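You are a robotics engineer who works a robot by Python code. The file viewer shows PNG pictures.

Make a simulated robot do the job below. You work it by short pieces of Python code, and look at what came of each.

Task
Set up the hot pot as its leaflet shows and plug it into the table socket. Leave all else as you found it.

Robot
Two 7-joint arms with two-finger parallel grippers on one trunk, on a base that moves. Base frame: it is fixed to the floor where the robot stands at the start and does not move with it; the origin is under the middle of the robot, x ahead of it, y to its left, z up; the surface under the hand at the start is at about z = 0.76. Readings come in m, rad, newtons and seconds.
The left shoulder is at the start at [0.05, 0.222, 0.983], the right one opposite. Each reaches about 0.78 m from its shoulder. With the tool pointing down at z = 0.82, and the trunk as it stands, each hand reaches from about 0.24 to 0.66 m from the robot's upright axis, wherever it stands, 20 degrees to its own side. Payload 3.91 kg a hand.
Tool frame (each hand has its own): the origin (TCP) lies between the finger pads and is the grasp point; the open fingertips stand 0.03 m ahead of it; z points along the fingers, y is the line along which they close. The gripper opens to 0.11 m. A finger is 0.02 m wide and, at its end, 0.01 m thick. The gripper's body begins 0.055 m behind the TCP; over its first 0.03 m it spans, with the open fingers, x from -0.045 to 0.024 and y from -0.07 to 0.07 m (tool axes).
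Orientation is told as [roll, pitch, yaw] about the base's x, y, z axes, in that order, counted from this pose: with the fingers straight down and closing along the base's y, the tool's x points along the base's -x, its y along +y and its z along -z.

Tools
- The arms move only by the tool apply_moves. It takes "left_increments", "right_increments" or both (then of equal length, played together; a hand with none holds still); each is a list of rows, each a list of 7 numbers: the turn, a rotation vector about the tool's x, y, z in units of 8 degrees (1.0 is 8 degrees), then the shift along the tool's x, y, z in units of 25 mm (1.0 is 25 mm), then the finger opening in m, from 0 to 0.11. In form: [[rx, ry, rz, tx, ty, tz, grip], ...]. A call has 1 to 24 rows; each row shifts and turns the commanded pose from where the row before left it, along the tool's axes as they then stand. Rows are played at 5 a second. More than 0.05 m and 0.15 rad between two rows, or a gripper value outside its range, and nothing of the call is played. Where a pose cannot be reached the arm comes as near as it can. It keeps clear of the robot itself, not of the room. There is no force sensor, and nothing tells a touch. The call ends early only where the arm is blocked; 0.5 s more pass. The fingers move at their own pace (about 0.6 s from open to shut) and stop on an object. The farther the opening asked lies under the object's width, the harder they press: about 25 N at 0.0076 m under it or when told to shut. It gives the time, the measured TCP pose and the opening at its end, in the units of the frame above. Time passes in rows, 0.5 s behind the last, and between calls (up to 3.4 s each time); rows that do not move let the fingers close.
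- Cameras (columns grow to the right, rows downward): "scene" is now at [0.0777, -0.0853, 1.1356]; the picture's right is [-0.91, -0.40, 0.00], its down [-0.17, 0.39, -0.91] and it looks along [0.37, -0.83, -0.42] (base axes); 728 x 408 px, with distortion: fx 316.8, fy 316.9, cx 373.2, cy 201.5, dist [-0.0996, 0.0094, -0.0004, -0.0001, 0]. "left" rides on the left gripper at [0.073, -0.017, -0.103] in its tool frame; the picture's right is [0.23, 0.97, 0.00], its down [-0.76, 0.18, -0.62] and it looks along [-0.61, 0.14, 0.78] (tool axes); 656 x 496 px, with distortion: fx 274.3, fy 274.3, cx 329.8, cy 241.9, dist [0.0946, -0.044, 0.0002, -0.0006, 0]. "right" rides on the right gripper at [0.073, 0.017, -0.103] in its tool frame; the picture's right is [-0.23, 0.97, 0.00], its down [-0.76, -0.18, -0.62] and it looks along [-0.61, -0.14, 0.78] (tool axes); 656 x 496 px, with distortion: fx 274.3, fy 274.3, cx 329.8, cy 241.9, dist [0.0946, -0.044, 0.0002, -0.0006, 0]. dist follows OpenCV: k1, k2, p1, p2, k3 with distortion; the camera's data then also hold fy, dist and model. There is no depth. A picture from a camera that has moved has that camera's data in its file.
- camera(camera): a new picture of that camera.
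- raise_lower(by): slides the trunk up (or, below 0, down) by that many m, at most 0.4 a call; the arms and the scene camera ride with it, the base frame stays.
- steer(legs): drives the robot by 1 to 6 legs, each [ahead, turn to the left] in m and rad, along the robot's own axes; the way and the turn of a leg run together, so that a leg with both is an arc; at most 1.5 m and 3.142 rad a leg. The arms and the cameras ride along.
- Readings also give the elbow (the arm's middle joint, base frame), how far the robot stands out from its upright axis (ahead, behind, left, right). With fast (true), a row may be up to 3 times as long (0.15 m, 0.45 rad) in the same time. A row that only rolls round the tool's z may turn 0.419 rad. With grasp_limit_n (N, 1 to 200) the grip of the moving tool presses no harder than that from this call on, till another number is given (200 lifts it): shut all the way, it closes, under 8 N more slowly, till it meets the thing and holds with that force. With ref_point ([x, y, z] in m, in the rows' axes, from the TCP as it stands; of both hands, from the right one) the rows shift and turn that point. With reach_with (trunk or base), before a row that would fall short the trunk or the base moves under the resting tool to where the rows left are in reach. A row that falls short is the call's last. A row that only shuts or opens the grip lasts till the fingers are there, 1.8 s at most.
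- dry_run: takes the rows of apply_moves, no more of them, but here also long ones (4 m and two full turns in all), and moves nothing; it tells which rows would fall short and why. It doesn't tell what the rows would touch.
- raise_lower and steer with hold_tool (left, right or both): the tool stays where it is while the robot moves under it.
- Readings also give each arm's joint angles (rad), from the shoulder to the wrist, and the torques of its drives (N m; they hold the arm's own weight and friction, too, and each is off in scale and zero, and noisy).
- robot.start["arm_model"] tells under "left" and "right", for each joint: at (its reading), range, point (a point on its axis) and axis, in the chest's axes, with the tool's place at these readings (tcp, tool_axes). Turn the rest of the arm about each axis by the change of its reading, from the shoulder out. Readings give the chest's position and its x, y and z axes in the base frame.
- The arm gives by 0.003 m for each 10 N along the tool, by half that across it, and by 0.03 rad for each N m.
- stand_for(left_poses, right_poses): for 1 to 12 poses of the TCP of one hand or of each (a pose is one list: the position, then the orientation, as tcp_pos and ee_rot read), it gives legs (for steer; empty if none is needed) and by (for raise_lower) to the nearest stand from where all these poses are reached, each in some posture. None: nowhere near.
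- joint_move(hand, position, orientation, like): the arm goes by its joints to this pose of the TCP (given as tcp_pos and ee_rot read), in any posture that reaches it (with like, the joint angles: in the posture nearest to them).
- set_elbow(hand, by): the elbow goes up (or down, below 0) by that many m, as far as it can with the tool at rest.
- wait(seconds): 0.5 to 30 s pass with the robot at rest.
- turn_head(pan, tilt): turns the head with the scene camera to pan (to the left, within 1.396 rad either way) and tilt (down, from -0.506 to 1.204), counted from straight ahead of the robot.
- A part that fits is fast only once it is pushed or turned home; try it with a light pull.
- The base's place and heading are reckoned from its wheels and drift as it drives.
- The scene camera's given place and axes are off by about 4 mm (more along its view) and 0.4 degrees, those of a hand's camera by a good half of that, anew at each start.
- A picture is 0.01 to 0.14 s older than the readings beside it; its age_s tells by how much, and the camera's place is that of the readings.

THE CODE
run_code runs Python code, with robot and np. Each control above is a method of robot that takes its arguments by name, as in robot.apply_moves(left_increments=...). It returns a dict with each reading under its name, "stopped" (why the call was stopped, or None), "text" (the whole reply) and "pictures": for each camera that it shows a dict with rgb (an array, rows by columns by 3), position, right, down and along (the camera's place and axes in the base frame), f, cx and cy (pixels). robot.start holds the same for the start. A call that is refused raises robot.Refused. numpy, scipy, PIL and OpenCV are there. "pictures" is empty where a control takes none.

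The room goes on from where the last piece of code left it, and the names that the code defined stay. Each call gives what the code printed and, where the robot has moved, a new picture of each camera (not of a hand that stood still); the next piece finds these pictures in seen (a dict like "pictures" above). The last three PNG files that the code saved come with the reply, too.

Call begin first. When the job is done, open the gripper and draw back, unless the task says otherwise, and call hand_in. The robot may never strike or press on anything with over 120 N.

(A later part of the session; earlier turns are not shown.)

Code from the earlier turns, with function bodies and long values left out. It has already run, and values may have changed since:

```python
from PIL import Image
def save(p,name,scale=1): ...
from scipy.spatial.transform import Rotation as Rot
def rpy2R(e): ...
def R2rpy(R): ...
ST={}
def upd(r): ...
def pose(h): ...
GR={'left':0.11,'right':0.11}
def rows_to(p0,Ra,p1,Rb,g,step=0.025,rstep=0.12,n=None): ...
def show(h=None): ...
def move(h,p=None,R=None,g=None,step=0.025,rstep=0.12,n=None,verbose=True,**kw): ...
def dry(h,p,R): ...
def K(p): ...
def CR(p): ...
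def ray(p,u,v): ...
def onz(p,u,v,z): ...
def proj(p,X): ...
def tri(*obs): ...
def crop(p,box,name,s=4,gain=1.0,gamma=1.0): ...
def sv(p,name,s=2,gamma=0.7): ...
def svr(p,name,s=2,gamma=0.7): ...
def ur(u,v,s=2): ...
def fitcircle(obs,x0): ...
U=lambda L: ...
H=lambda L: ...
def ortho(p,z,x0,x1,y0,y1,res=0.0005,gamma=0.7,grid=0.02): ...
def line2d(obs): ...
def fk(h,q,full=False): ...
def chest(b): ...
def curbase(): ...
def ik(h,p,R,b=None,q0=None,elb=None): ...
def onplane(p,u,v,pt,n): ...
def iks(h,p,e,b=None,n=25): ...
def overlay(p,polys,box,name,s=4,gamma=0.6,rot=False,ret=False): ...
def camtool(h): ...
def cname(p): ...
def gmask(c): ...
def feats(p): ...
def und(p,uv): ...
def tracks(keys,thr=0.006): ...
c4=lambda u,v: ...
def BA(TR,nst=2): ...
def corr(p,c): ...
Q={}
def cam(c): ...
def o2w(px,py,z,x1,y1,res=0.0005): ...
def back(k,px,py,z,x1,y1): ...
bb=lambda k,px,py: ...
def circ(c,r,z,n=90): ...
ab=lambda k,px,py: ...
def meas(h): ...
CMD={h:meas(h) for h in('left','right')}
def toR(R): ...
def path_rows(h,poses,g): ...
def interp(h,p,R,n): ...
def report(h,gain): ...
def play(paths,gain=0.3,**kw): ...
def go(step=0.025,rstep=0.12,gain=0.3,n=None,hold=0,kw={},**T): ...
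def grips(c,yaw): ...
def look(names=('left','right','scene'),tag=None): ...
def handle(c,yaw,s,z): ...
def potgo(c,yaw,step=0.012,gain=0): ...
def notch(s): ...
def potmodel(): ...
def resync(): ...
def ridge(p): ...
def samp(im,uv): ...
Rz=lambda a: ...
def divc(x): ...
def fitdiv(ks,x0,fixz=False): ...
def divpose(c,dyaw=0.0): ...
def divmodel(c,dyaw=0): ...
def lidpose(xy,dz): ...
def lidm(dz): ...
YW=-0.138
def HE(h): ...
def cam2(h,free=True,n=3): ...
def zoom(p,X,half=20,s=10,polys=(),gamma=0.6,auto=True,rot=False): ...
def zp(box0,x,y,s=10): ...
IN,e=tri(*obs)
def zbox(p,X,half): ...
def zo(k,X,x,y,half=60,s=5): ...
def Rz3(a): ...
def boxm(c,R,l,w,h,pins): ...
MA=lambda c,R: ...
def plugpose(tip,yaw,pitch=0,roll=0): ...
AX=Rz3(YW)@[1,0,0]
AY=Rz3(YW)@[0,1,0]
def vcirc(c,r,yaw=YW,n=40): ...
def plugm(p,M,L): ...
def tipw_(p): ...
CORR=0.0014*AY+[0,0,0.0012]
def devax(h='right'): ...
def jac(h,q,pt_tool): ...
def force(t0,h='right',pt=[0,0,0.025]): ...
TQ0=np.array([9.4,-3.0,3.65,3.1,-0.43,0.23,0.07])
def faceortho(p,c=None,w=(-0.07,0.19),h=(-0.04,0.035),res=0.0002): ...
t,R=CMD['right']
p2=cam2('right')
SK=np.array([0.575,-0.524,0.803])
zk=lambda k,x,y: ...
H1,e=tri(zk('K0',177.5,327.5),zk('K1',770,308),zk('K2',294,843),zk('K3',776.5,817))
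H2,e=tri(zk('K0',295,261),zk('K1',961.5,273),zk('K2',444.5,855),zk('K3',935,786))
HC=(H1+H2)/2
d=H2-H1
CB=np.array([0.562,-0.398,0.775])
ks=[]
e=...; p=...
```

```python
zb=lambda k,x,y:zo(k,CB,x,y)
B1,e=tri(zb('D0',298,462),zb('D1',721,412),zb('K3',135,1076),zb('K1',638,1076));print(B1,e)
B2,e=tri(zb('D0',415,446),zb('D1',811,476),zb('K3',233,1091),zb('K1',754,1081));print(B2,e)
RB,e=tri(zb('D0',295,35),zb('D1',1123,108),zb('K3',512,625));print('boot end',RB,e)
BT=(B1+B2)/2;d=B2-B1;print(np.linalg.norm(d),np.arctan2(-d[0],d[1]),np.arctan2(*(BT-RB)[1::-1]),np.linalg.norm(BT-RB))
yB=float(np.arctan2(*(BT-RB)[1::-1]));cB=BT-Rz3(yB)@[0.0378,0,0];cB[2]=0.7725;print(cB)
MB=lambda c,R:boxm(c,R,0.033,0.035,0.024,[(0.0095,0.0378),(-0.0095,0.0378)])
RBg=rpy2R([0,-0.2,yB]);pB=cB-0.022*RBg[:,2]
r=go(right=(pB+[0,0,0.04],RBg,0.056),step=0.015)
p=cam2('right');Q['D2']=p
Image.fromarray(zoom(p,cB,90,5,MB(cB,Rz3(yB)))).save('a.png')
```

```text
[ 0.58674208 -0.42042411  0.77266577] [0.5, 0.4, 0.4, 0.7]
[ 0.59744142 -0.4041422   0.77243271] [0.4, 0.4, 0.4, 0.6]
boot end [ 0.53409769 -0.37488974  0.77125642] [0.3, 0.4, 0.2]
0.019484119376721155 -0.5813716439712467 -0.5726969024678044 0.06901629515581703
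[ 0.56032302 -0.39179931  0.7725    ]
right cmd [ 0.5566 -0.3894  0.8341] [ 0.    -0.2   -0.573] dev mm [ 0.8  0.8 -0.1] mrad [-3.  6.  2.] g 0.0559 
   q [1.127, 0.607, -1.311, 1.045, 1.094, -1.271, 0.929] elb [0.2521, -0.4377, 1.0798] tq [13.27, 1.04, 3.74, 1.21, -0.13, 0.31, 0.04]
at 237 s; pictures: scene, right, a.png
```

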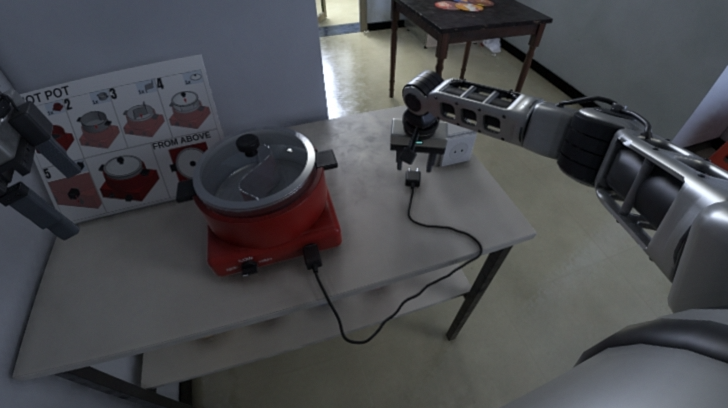

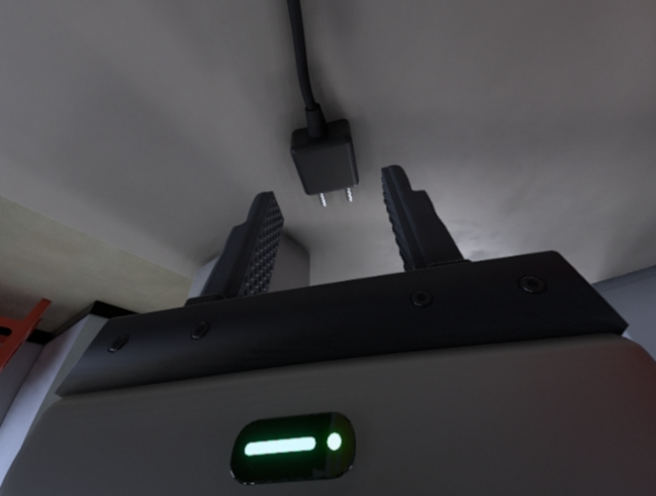

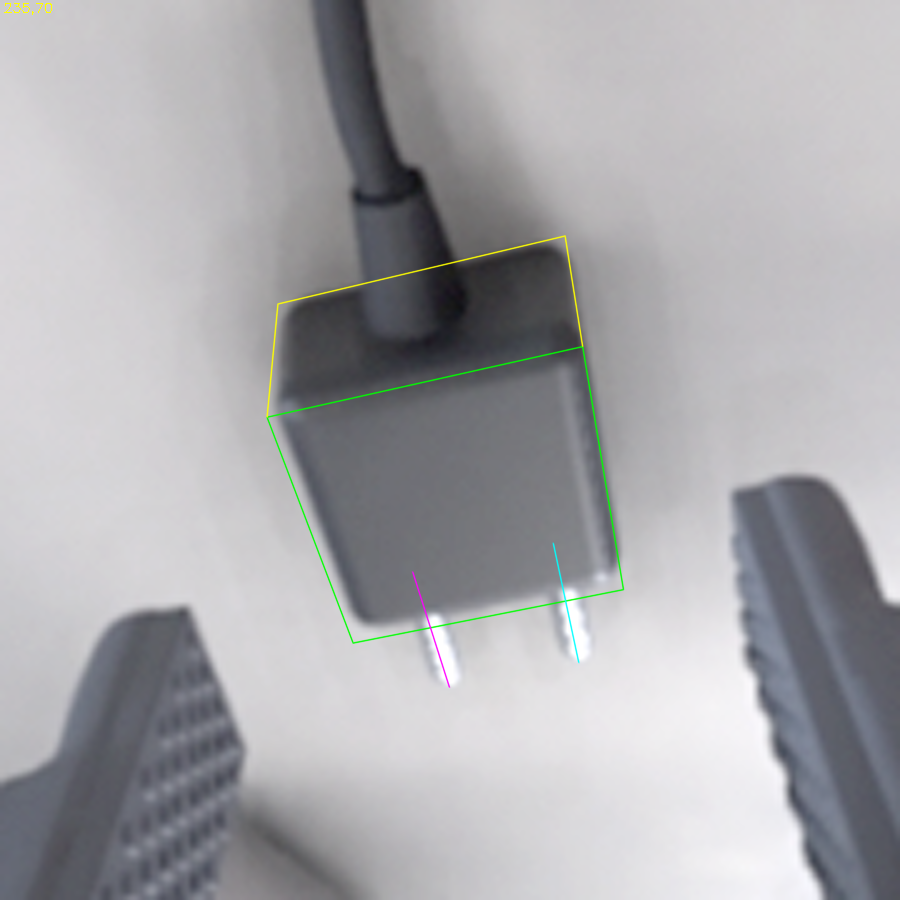

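```python
cB[2]=0.772
MB=lambda c,R:boxm(c,R,0.033,0.034,0.022,[(0.0095,0.0378),(-0.0095,0.0378)])
r=go(right=(pB+0.0004*RBg[:,1],RBg,0.056),step=0.007,gain=0.2)
p=cam2('right');Q['D3']=p
for g in(0.046,0.040,0.035):
    GR['right']=g;r=upd(robot.apply_moves(right_increments=[[0,0,0,0,0,0,g]]))
r=go(right=(None,None,0.0),hold=3,gain=0)
p2=cam2('right');Q['D4']=p2
Image.fromarray(np.hstack([zoom(p,cB,70,5,MB(cB,Rz3(yB))),zoom(p2,cB,70,5,MB(cB,Rz3(yB)))])).save('a.png')
```

```text
right cmd [ 0.5569 -0.3891  0.7941] [ 0.    -0.2   -0.573] dev mm [1.  0.3 0.4] mrad [-3.  4.  5.] g 0.0559 
   q [1.07, 0.552, -1.311, 0.935, 1.073, -1.185, 0.892] elb [0.2541, -0.4212, 1.063] tq [13.17, 1.09, 3.38, 1.19, -0.17, 0.34, 0.05]
right cmd [ 0.5571 -0.389   0.7941] [-0.001 -0.2   -0.572] dev mm [0.8 0.4 0.2] mrad [-3.  2. -4.] g 0.0351 
   q [1.07, 0.55, -1.311, 0.934, 1.07, -1.187, 0.901] elb [0.2541, -0.4212, 1.063] tq [13.51, 0.9, 3.33, 1.26, -0.11, 0.23, 0.06]
at 241 s; pictures: scene, right, a.png
```

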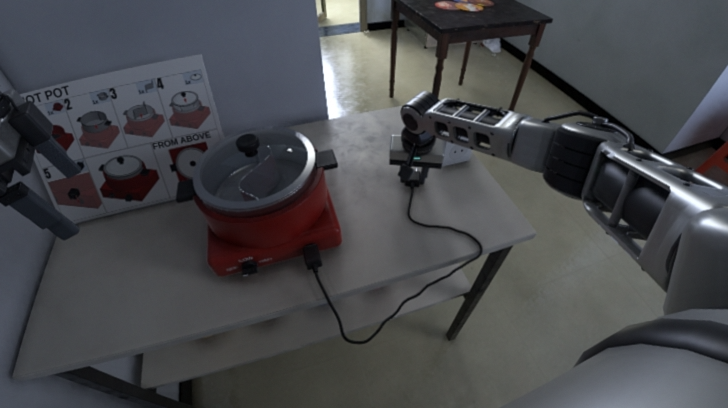

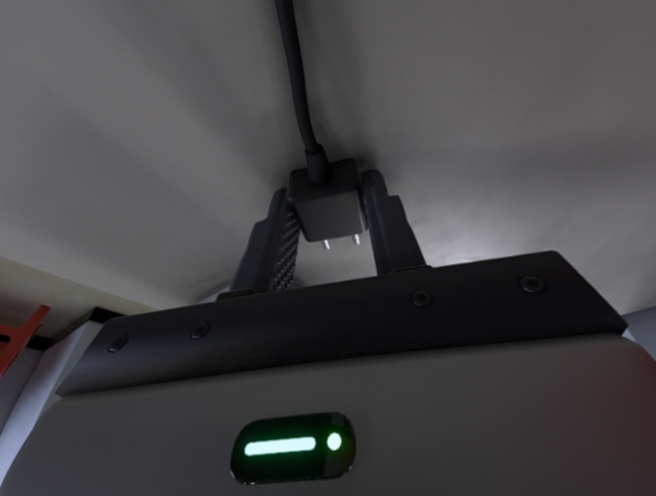

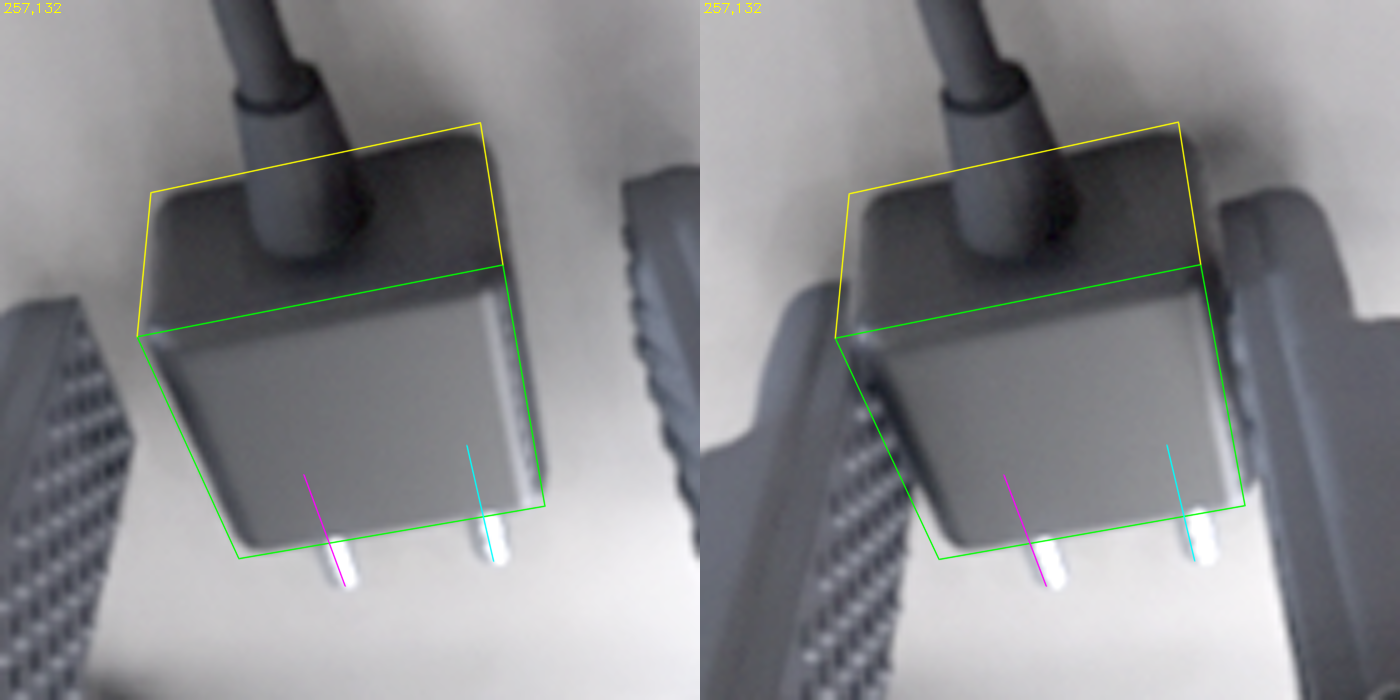

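```python
p=Q['D4'];t6,R6=p['tool']
ta=onz(p,*zp((257,132),358,585,5),0.7722);tb=onz(p,*zp((257,132),506,561,5),0.7722);print(ta,tb,np.linalg.norm(ta-tb))
TIP=R6.T@((ta+tb)/2-t6);RPL=Rot.from_euler('y',np.arctan2(-(R6.T@[0,0,1])[0],(R6.T@[0,0,1])[2])*-1).as_matrix();
print(TIP,np.round(RPL,3),np.round(R6.T@Rz3(yB),3))
SY=-0.1375
r=go(right=(CMD['right'][0]+[-0.015,0.005,0.05],),step=0.01,gain=0.2)
r=go(right=plugpose(HC-0.03*AX+0.06*AY+[0,0,0.012],-0.3),step=0.012,rstep=0.06,gain=0.2)
r=go(right=plugpose(HC-0.02*AX,SY),step=0.012,rstep=0.06,gain=0.3)
r=go(right=plugpose(HC-0.004*AX,SY),step=0.005,gain=0.3)
p=cam2('right');Q['D5']=p
def pins(p):
    t,R=p['tool'];Rp=R@RPL;return [[t+R@TIP+s*0.0095*Rp[:,1]] for s in(1,-1)]
Image.fromarray(np.hstack([zoom(p,tipw_(p),30,12,pins(p)+[vcirc(H1,0.003),vcirc(H2,0.003)],gamma=1.0),zoom(p,tipw_(p),30,12,gamma=1.0)])).save('a.png')
```

```text
[ 0.58778141 -0.41893388  0.7722    ] [ 0.59819581 -0.40322144  0.7722    ] 0.018850483844179266
[-0.03687914  0.00072019  0.02984342] [[-0.98  -0.    -0.198]
 [ 0.     1.    -0.   ]
 [ 0.198  0.    -0.98 ]] [[-0.98   0.001 -0.198]
 [ 0.002  1.    -0.004]
 [ 0.198 -0.004 -0.98 ]]
right cmd [ 0.5421 -0.384   0.8441] [-0.001 -0.2   -0.572] dev mm [0.4 0.6 0.4] mrad [-4.  2. -5.] g 0.0351 
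   q [1.126, 0.668, -1.316, 1.178, 1.089, -1.306, 1.002] elb [0.2424, -0.4546, 1.0841] tq [13.36, 0.71, 3.76, 1.34, -0.04, 0.19, 0.07]
right cmd [ 0.5009 -0.4437  0.8436] [ 0.  -0.2 -0.3] dev mm [-0.4  0.4  0.5] mrad [ 3. -6.  3.] g 0.0351 
   q [1.058, 0.902, -1.285, 1.33, 1.176, -1.208, 0.639] elb [0.1876, -0.4994, 1.091] tq [11.4, 3.06, 4.35, 1.18, -0.26, 0.28, 0.12]
right cmd [ 0.5012 -0.5112  0.8316] [-0.    -0.2   -0.137] dev mm [ 0.6 -1.4  1. ] mrad [-3.  2.  1.] g 0.0351 
   q [1.066, 0.925, -1.29, 1.105, 1.314, -1.129, 0.215] elb [0.1842, -0.5051, 1.0928] tq [12.41, 3.44, 3.91, 1.07, -0.13, 0.25, 0.12]
right cmd [ 0.517  -0.5134  0.8316] [ 0.    -0.2   -0.138] dev mm [-0.2  0.4  0.5] mrad [-2.  3.  0.] g 0.0351 
   q [1.086, 0.86, -1.283, 0.997, 1.319, -1.136, 0.166] elb [0.2029, -0.4948, 1.091] tq [12.54, 3.46, 3.88, 1.15, -0.14, 0.42, 0.07]
at 248 s; pictures: scene, right, a.png
```

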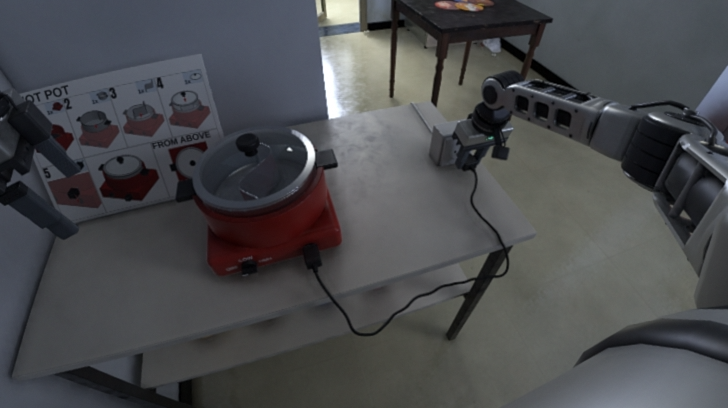

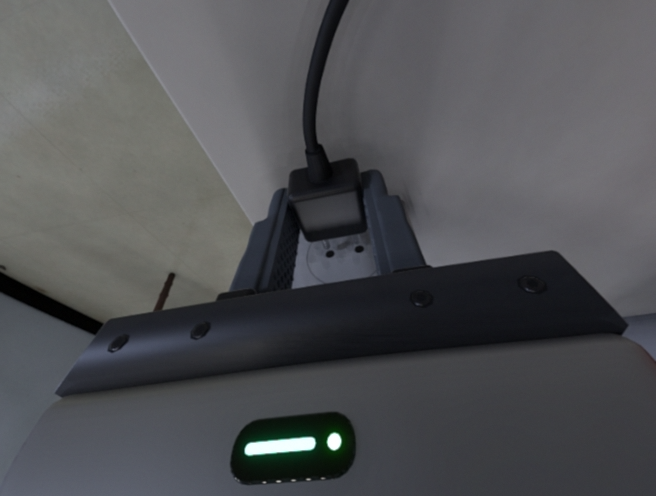

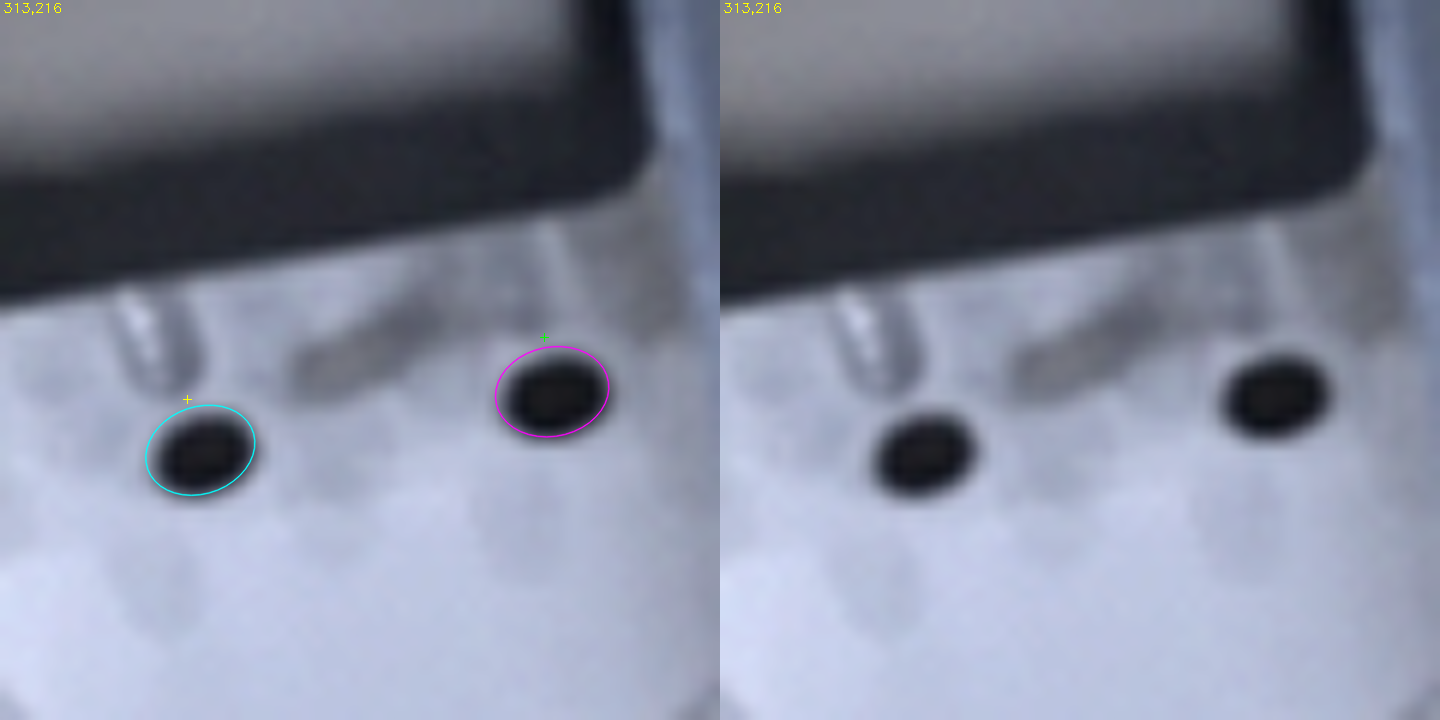

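```python
CORR=0.001*AY+[0,0,0.0009]
TQ0=np.array(ST['right_joint torques'])
r=go(right=plugpose(HC+0.0005*AX+CORR,SY),n=3,gain=0);print(devax(),force(TQ0))
p=cam2('right');Q['D6']=p
Image.fromarray(zoom(p,tipw_(p),30,14,gamma=1.0)).save('a.png')
```

```text
right cmd [ 0.5216 -0.5131  0.8325] [ 0.    -0.2   -0.137] dev mm [-0.3 -0.1  0.1] mrad [ 6. -2.  0.] g 0.0351 
   q [1.091, 0.846, -1.276, 0.969, 1.328, -1.136, 0.147] elb [0.2055, -0.4911, 1.09] tq [12.69, 3.04, 3.87, 0.93, -0.12, 0.25, 0.07]
[-0.3 -0.1  0.1] [-0.8  0.1  0.5]
at 248 s; pictures: scene, right, a.png
```

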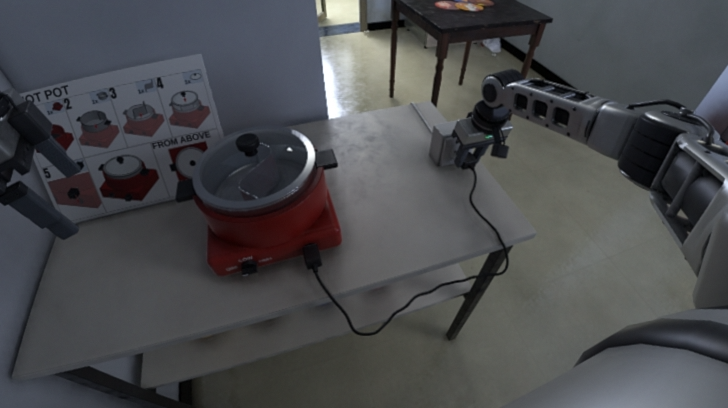

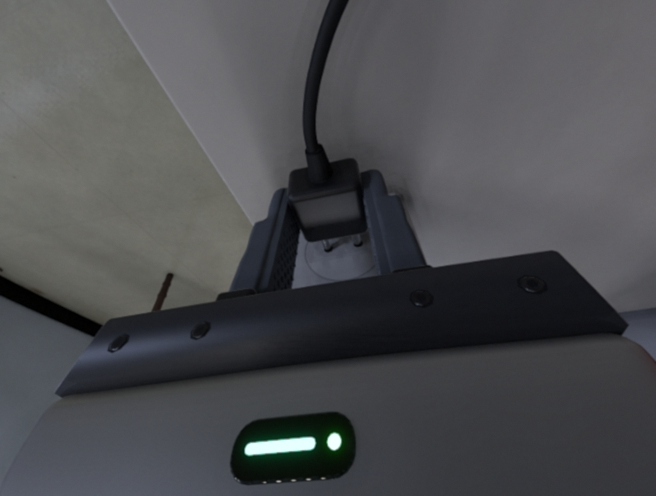

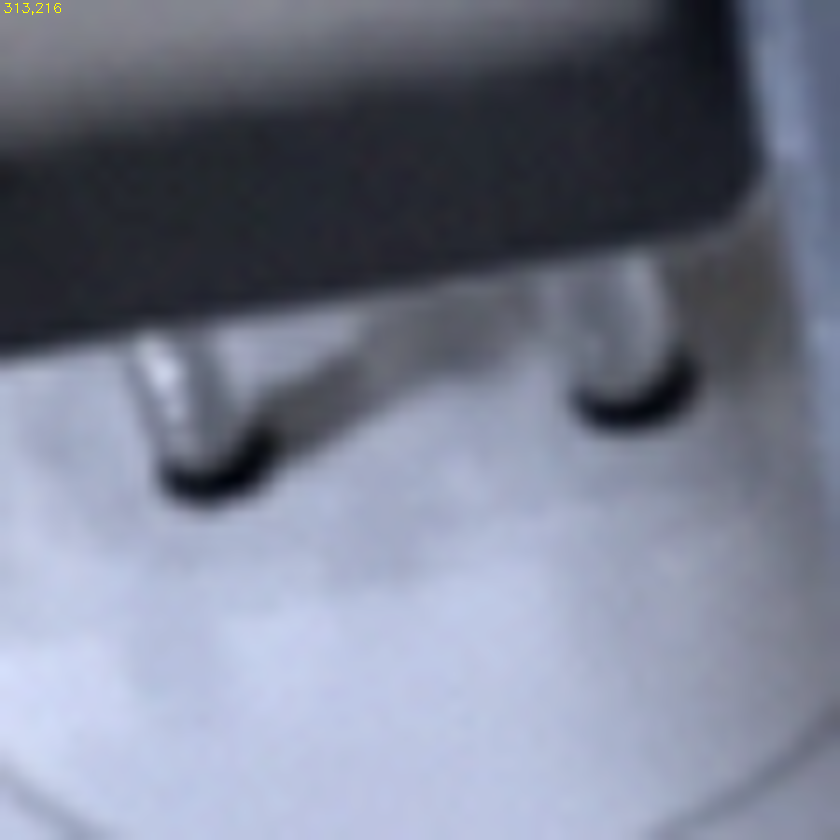

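```python
CORR=0.0013*AY+[0,0,0.0009]
for d in(0.003,0.006,0.010):
    r=go(right=plugpose(HC+d*AX+CORR,SY),n=2,gain=0);F=force(TQ0);print('>>',d,devax(),F,'depth',round(d*1000+devax()[0],1))
    if r['stopped'] or F[0]>12:break
p=cam2('right',False);Q['D7']=p
Image.fromarray(zoom(p,tipw_(p)-0.01*AX,45,10,gamma=1.0)).save('a.png')
```

```text
right cmd [ 0.5241 -0.5131  0.8325] [ 0.    -0.2   -0.137] dev mm [-0.5 -1.   0.9] mrad [ 5. -1. -1.] g 0.0351 
   q [1.096, 0.834, -1.276, 0.948, 1.328, -1.138, 0.14] elb [0.2067, -0.49, 1.0918] tq [12.87, 2.67, 3.93, 0.45, 0.05, 0.26, -0.02]
>> 0.003 [-0.3 -1.1  0.9] [-0.8  0.5  0.5] depth 2.7
right cmd [ 0.5271 -0.5135  0.8325] [ 0.    -0.2   -0.137] dev mm [-0.5 -0.4  0.8] mrad [ 3. -0. -1.] g 0.0351 
   q [1.1, 0.822, -1.274, 0.929, 1.326, -1.14, 0.131] elb [0.2104, -0.4851, 1.0916] tq [13.62, 2.29, 3.72, 0.88, 0.04, 0.67, 0.03]
>> 0.006 [-0.5 -0.5  0.8] [ 1.3  0.8 -0.6] depth 5.5
right cmd [ 0.5311 -0.5141  0.8325] [ 0.    -0.2   -0.137] dev mm [-1.8 -0.4  0.2] mrad [ 4.  2. -0.] g 0.0351 
   q [1.107, 0.806, -1.272, 0.899, 1.33, -1.145, 0.115] elb [0.2124, -0.4833, 1.0876] tq [14.29, 1.72, 4.5, 1.06, -0.14, 1.6, 0.03]
>> 0.01 [-1.7 -0.6  0.2] [ 6.   0.5 -1.9] depth 8.3
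at 250 s; pictures: scene, right, a.png
```

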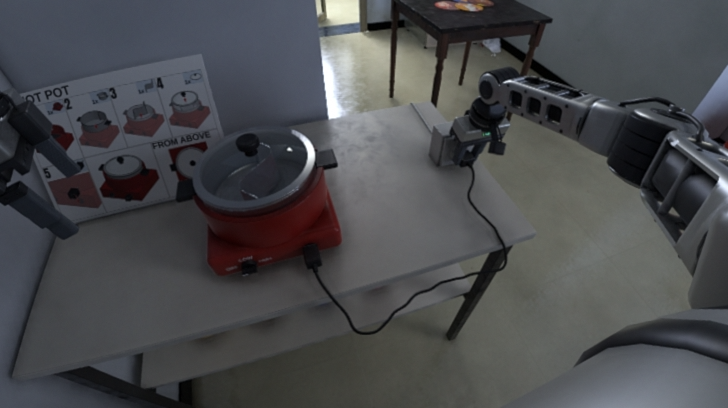

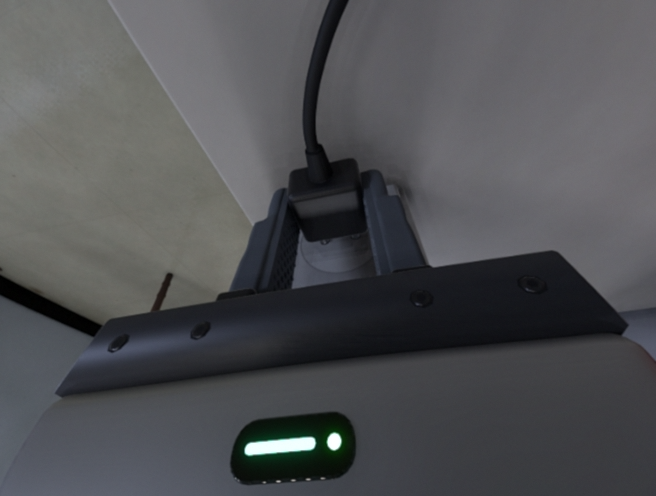

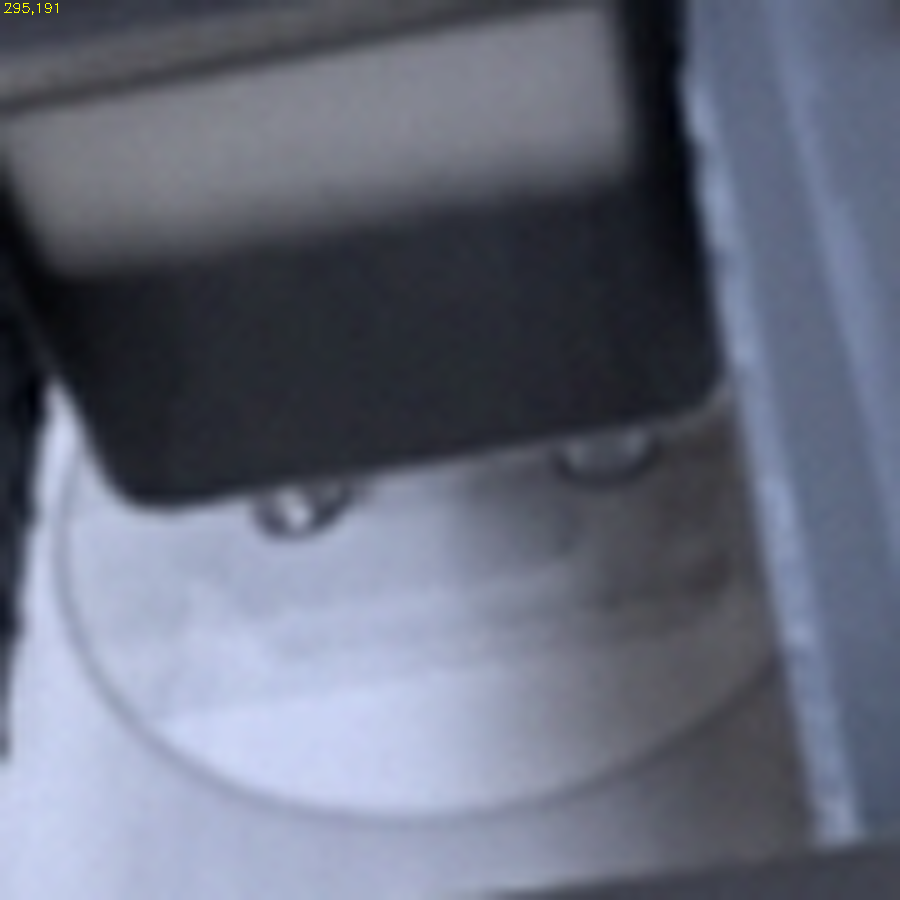

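```python
for d in(0.013,0.016,0.019,0.022,0.025,0.028,0.031):
    r=go(right=plugpose(HC+d*AX+CORR,SY),n=2,gain=0);F=force(TQ0);dep=round(d*1000+devax()[0],1);print('>>',d,devax(),F,'depth',dep)
    if r['stopped'] or F[0]>26 or (dep>20 and F[0]>20):break
p=cam2('right',False);Q['D8']=p
Image.fromarray(np.hstack([zoom(p,tipw_(p)-0.03*AX,70,5,plugm(p,MB,0.0378)+[vcirc(HC,0.0253)],gamma=0.8),zoom(p,tipw_(p)-0.03*AX,70,5,gamma=0.8)])).save('a.png')
```

```text
right cmd [ 0.534  -0.5145  0.8325] [ 0.    -0.2   -0.137] dev mm [-1.6  0.6  0.4] mrad [5. 2. 1.] g 0.0351 
   q [1.112, 0.791, -1.271, 0.873, 1.332, -1.145, 0.101] elb [0.2189, -0.4799, 1.0885] tq [14.22, 1.99, 3.88, 1.08, -0.15, 1.27, 0.03]
>> 0.013 [-1.6  0.4  0.4] [ 4.4  0.3 -1.9] depth 11.4
right cmd [ 0.537  -0.5149  0.8325] [ 0.    -0.2   -0.137] dev mm [-3.  -0.2  0.4] mrad [ 5.  4. -1.] g 0.0351 
   q [1.115, 0.78, -1.269, 0.852, 1.332, -1.148, 0.093] elb [0.2214, -0.4756, 1.0843] tq [15.3, 1.87, 4.19, 0.97, -0.31, 1.76, -0.01]
>> 0.016 [-3.  -0.6  0.4] [ 6.8 -0.3 -1.9] depth 13.0
right cmd [ 0.54   -0.5153  0.8325] [ 0.    -0.2   -0.137] dev mm [-5.3 -0.1  1.6] mrad [2. 9. 1.] g 0.0351 
   q [1.121, 0.766, -1.269, 0.827, 1.332, -1.154, 0.08] elb [0.2218, -0.4793, 1.0891] tq [16.02, 0.92, 4.53, 0.91, -0.22, 2.83, 0.07]
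>> 0.019 [-5.2 -0.9  1.6] [12.3 -0.1 -4.6] depth 13.8
right cmd [ 0.5429 -0.5157  0.8325] [ 0.    -0.2   -0.137] dev mm [-6.2  0.9  0.5] mrad [ 3. 11.  1.] g 0.0351 
   q [1.124, 0.752, -1.267, 0.805, 1.333, -1.157, 0.068] elb [0.2261, -0.4697, 1.0905] tq [16.9, 0.16, 4.8, 0.85, -0.52, 3.89, 0.11]
>> 0.022 [-6.3  0.1  0.5] [17.9 -1.1 -7.2] depth 15.7
right cmd [ 0.5459 -0.5161  0.8325] [ 0.    -0.2   -0.137] dev mm [-5.9  0.2  0.1] mrad [ 3. 12.  1.] g 0.0351 
   q [1.129, 0.737, -1.265, 0.773, 1.335, -1.155, 0.052] elb [0.229, -0.4701, 1.0858] tq [16.42, 1.24, 4.91, 1.71, -0.41, 3.71, 0.13]
>> 0.025 [-5.8 -0.6  0.1] [16.6 -0.9 -6. ] depth 19.2
right cmd [ 0.5489 -0.5166  0.8325] [ 0.    -0.2   -0.137] dev mm [-8.1  0.8 -0. ] mrad [ 6. 19.  2.] g 0.0351 
   q [1.133, 0.724, -1.264, 0.749, 1.339, -1.162, 0.038] elb [0.2287, -0.4663, 1.088] tq [18.54, 0.32, 5.18, 1.02, -0.64, 4.68, 0.09]
>> 0.028 [-8.2 -0.3 -0. ] [21.5 -2.  -6.8] depth 19.8
right cmd [ 0.5519 -0.517   0.8325] [ 0.    -0.2   -0.137] dev mm [-9.8  1.   0.7] mrad [ 7. 30.  2.] g 0.035 
   q [1.14, 0.705, -1.262, 0.714, 1.342, -1.173, 0.019] elb [0.2376, -0.4634, 1.0908] tq [20.85, -0.61, 5.58, 1.11, -0.73, 6.16, 0.09]
>> 0.031 [-9.8 -0.3  0.7] [28.6 -2.8 -8.5] depth 21.2
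at 255 s; pictures: scene, right, a.png
```

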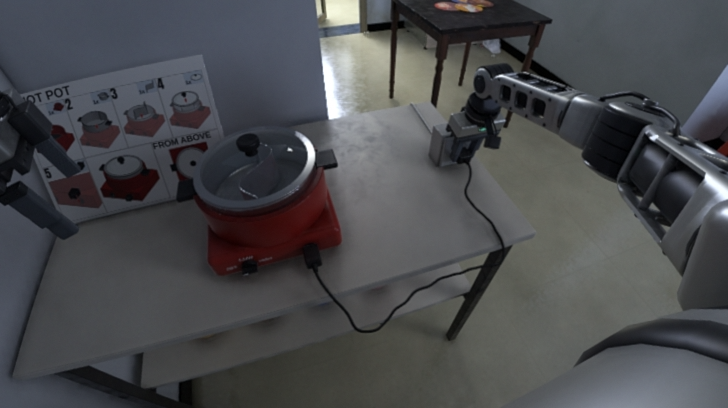

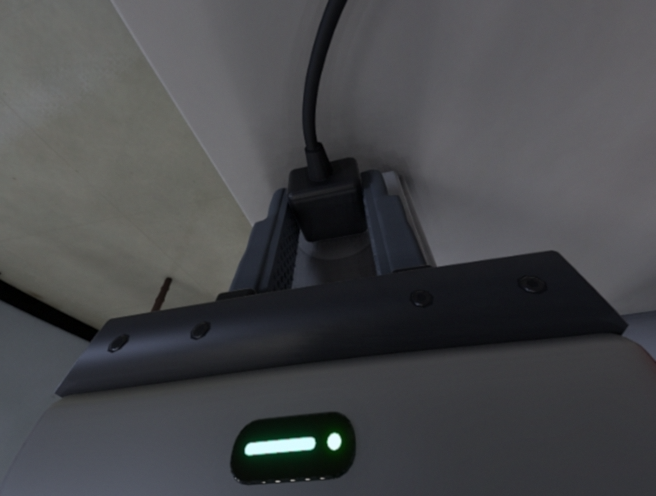

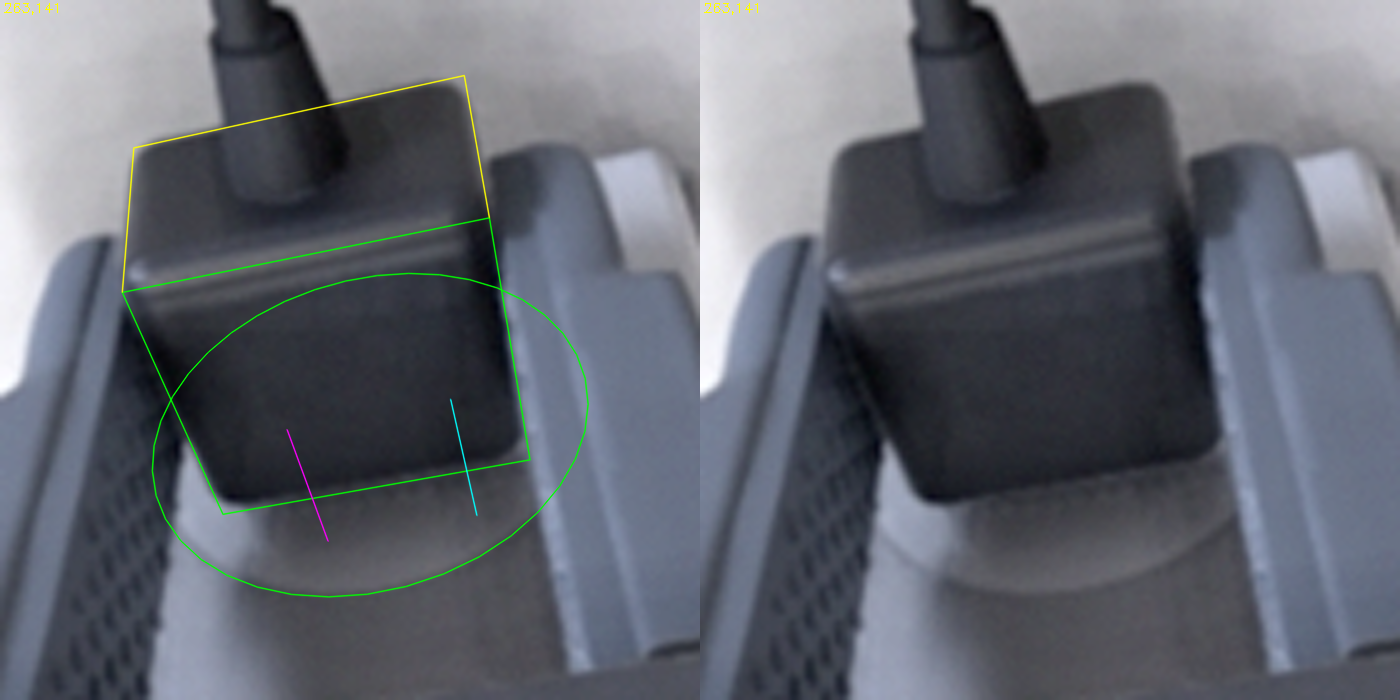

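```python
for d in(0.021,0.0165,0.026,0.0205):
    r=go(right=plugpose(HC+d*AX+CORR,SY),n=3,gain=0);F=force(TQ0);print('>>',d,devax(),F,'depth',round(d*1000+devax()[0],1))
r=go(right=(None,None,0.058),hold=3,gain=0)
t,R=CMD['right']
r=go(right=(t-0.015*AX+[0,0,0.06],),step=0.008,gain=0.2)
r=go(right=([0.53,-0.47,0.92],[0,-0.2,-0.7],0.09),step=0.02)
r=go(right=([0.555,-0.465,0.90],[0,-0.25,-1.6],0.09),step=0.02)
p=cam2('right');Q['D9']=p
Image.fromarray(zoom(p,HC-0.015*AX,60,8,gamma=0.8)[::-1,::-1]).save('a.png')
```

```text
right cmd [ 0.5419 -0.5156  0.8325] [ 0.    -0.2   -0.137] dev mm [-0.5 -0.6 -0.7] mrad [ 5. 13.  1.] g 0.0348 
   q [1.126, 0.742, -1.26, 0.785, 1.33, -1.157, 0.059] elb [0.2281, -0.4701, 1.0879] tq [13.48, 2.11, 3.85, 1.55, 0.21, 1.18, 0.12]
>> 0.021 [-0.4 -0.6 -0.7] [ 3.7  1.4 -2.1] depth 20.6
right cmd [ 0.5375 -0.515   0.8325] [ 0.    -0.2   -0.137] dev mm [ 3.7 -0.2 -0.3] mrad [ 1. -1.  1.] g 0.0348 
   q [1.119, 0.757, -1.258, 0.817, 1.323, -1.145, 0.077] elb [0.2243, -0.47, 1.0872] tq [11.49, 2.91, 3.58, 2.09, 0.73, -0.88, 0.1]
>> 0.0165 [ 3.7  0.3 -0.3] [-7.2  3.6  3.2] depth 20.2
right cmd [ 0.5469 -0.5163  0.8325] [ 0.    -0.2   -0.137] dev mm [-6.4  0.7 -0.5] mrad [ 6. 16. -1.] g 0.0348 
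   q [1.127, 0.728, -1.255, 0.761, 1.33, -1.161, 0.047] elb [0.2309, -0.4652, 1.0882] tq [17.57, 0.94, 4.73, 1.19, -0.19, 2.99, 0.06]
>> 0.026 [-6.4 -0.2 -0.5] [12.6 -0.2 -2.5] depth 19.6
right cmd [ 0.5415 -0.5155  0.8325] [ 0.    -0.2   -0.137] dev mm [-1.4 -0.9 -0.9] mrad [ 5.  9. -0.] g 0.0348 
   q [1.121, 0.747, -1.255, 0.794, 1.325, -1.154, 0.065] elb [0.2269, -0.4734, 1.0881] tq [14.27, 1.87, 4.21, 1.49, 0.21, 1.23, 0.08]
>> 0.0205 [-1.3 -1.1 -0.9] [ 3.8  1.5 -0.7] depth 19.2
right cmd [ 0.5415 -0.5155  0.8325] [ 0.    -0.2   -0.137] dev mm [-0.5  0.1  0.5] mrad [-0. -1.  0.] g 0.0581 
   q [1.121, 0.749, -1.255, 0.805, 1.319, -1.147, 0.072] elb [0.2251, -0.4699, 1.0899] tq [12.59, 3.25, 3.73, 1.12, 0.08, 0.27, 0.11]
right cmd [ 0.5266 -0.5135  0.8925] [ 0.    -0.2   -0.137] dev mm [-0.4 -0.2 -0.4] mrad [-1. -1. -1.] g 0.0581 
   q [1.187, 0.89, -1.26, 1.051, 1.323, -1.262, 0.182] elb [0.201, -0.5001, 1.1149] tq [12.53, 2.58, 3.85, 1.09, 0.11, 0.25, 0.08]
right cmd [ 0.53 -0.47  0.92] [ 0.  -0.2 -0.7] dev mm [-0.2 -1.   0.2] mrad [ 4. -6.  3.] g 0.09 
   q [1.251, 0.852, -1.293, 1.203, 1.206, -1.4, 0.941] elb [0.2172, -0.4932, 1.1222] tq [11.98, 1.19, 4.36, 0.91, -0.02, 0.3, 0.01]
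right cmd [ 0.555 -0.465  0.9  ] [ 0.   -0.25 -1.6 ] dev mm [0.2 0.3 0.7] mrad [-2.  2.  0.] g 0.09 
   q [1.262, 0.578, -1.26, 0.829, 1.04, -1.538, 1.733] elb [0.2711, -0.432, 1.1132] tq [13.86, 1.32, 3.04, 1.18, -0.23, 0.18, 0.04]
at 265 s; pictures: scene, right, a.png
```

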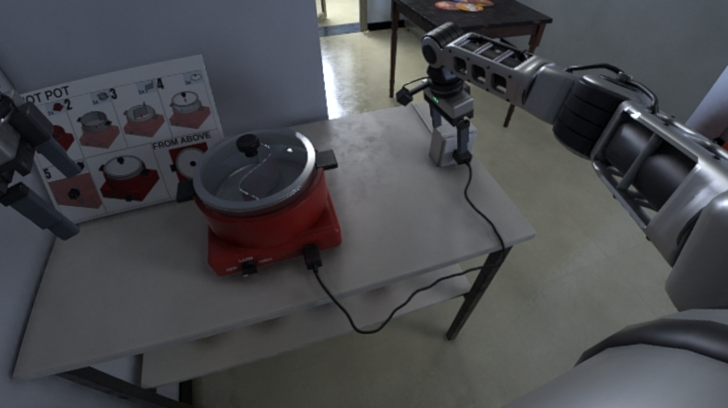

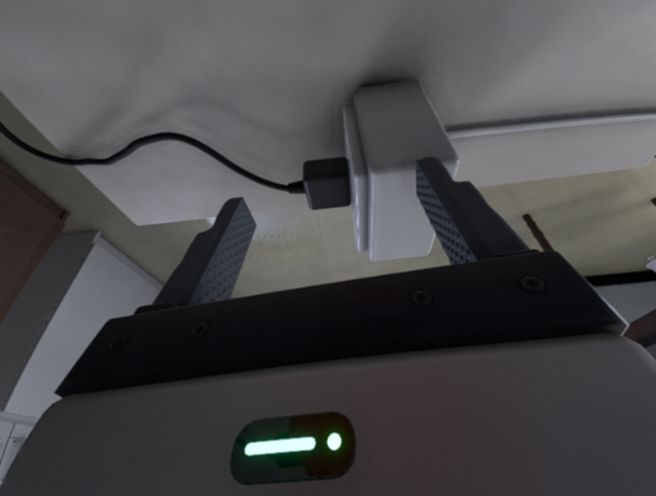

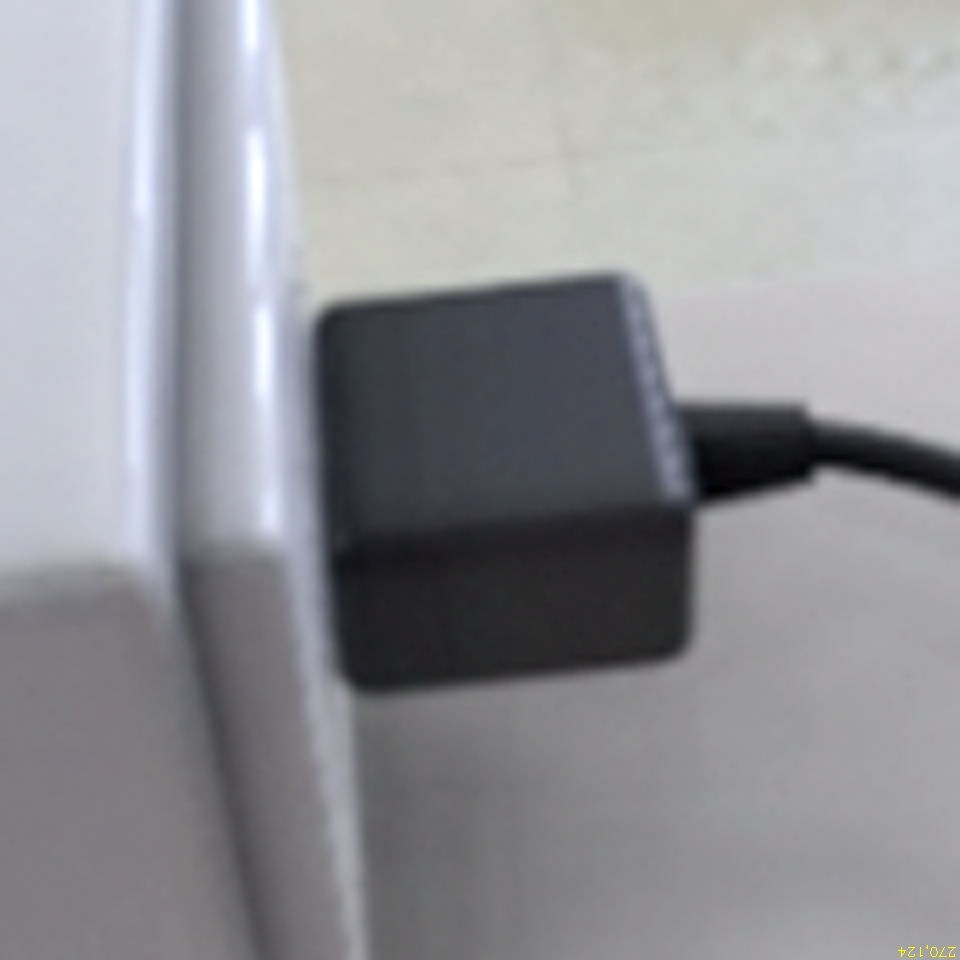

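```python
r=go(right=([0.54,-0.40,0.98],[0,-0.2,0.0],0.11),step=0.02)
print(ik('right',[0.555,-0.31,0.95],[0,-0.9,1.3]))
r=go(right=([0.555,-0.31,0.95],[0,-0.9,1.3]),step=0.02)
p=cam2('right');Q['E0']=p;svr(p,'a.png',2,0.6)
r=go(right=([0.43,-0.27,0.95],[0,-0.4,1.43]),step=0.02)
r=go(right=([0.44,-0.235,0.90],[0,-0.35,1.43]),step=0.02)
p=cam2('right');Q['E1']=p
Image.fromarray(zoom(p,IN-0.015*AX,50,8,gamma=0.7)[::-1,::-1]).save('b.png')
```

```text
right cmd [ 0.54 -0.4   0.98] [ 0.  -0.2  0. ] dev mm [ 0.1 -0.8  1.1] mrad [-1. -3.  3.] g 0.1101 
   q [1.351, 0.822, -1.267, 1.328, 1.316, -1.482, 0.372] elb [0.2262, -0.4866, 1.1454] tq [13.01, 0.23, 4.38, 1.08, 0.09, 0.25, 0.08]
{'q': array([ 0.98,  0.67, -0.79,  1.04,  1.84, -1.35, -1.3 ]), 'err': 0.0, 'rerr': 0.0, 'elb': array([ 0.227, -0.456,  1.059]), 'wr': array([ 0.515, -0.453,  1.068])}
right cmd [ 0.555 -0.31   0.95 ] [-0.  -0.9  1.3] dev mm [-1.4  0.6 -1. ] mrad [ 1.  1. -3.] g 0.1101 
   q [1.026, 0.707, -0.93, 1.038, 1.955, -1.288, -1.326] elb [0.2252, -0.4623, 1.0738] tq [12.81, 1.81, 4.19, 2.3, 0.75, 0.33, 0.09]
right cmd [ 0.43 -0.27  0.95] [-0.   -0.4   1.43] dev mm [-1.1  0.4  0.1] mrad [ 1. -3. -6.] g 0.1101 
   q [1.098, 0.951, -1.154, 1.801, 1.587, -1.354, -0.761] elb [0.1811, -0.5096, 1.1063] tq [9.91, 1.95, 4.69, 1.08, 0.4, 0.29, 0.1]
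right cmd [ 0.44  -0.235  0.9  ] [ 0.   -0.35  1.43] dev mm [-0.1  0.4 -0.2] mrad [-2.  7. -1.] g 0.1101 
   q [1.087, 0.813, -1.264, 1.726, 1.466, -1.299, -0.696] elb [0.2123, -0.4856, 1.0884] tq [10.69, 1.23, 4.58, 1.57, 0.19, 0.43, 0.1]
at 274 s; pictures: scene, right, a.png, b.png
```

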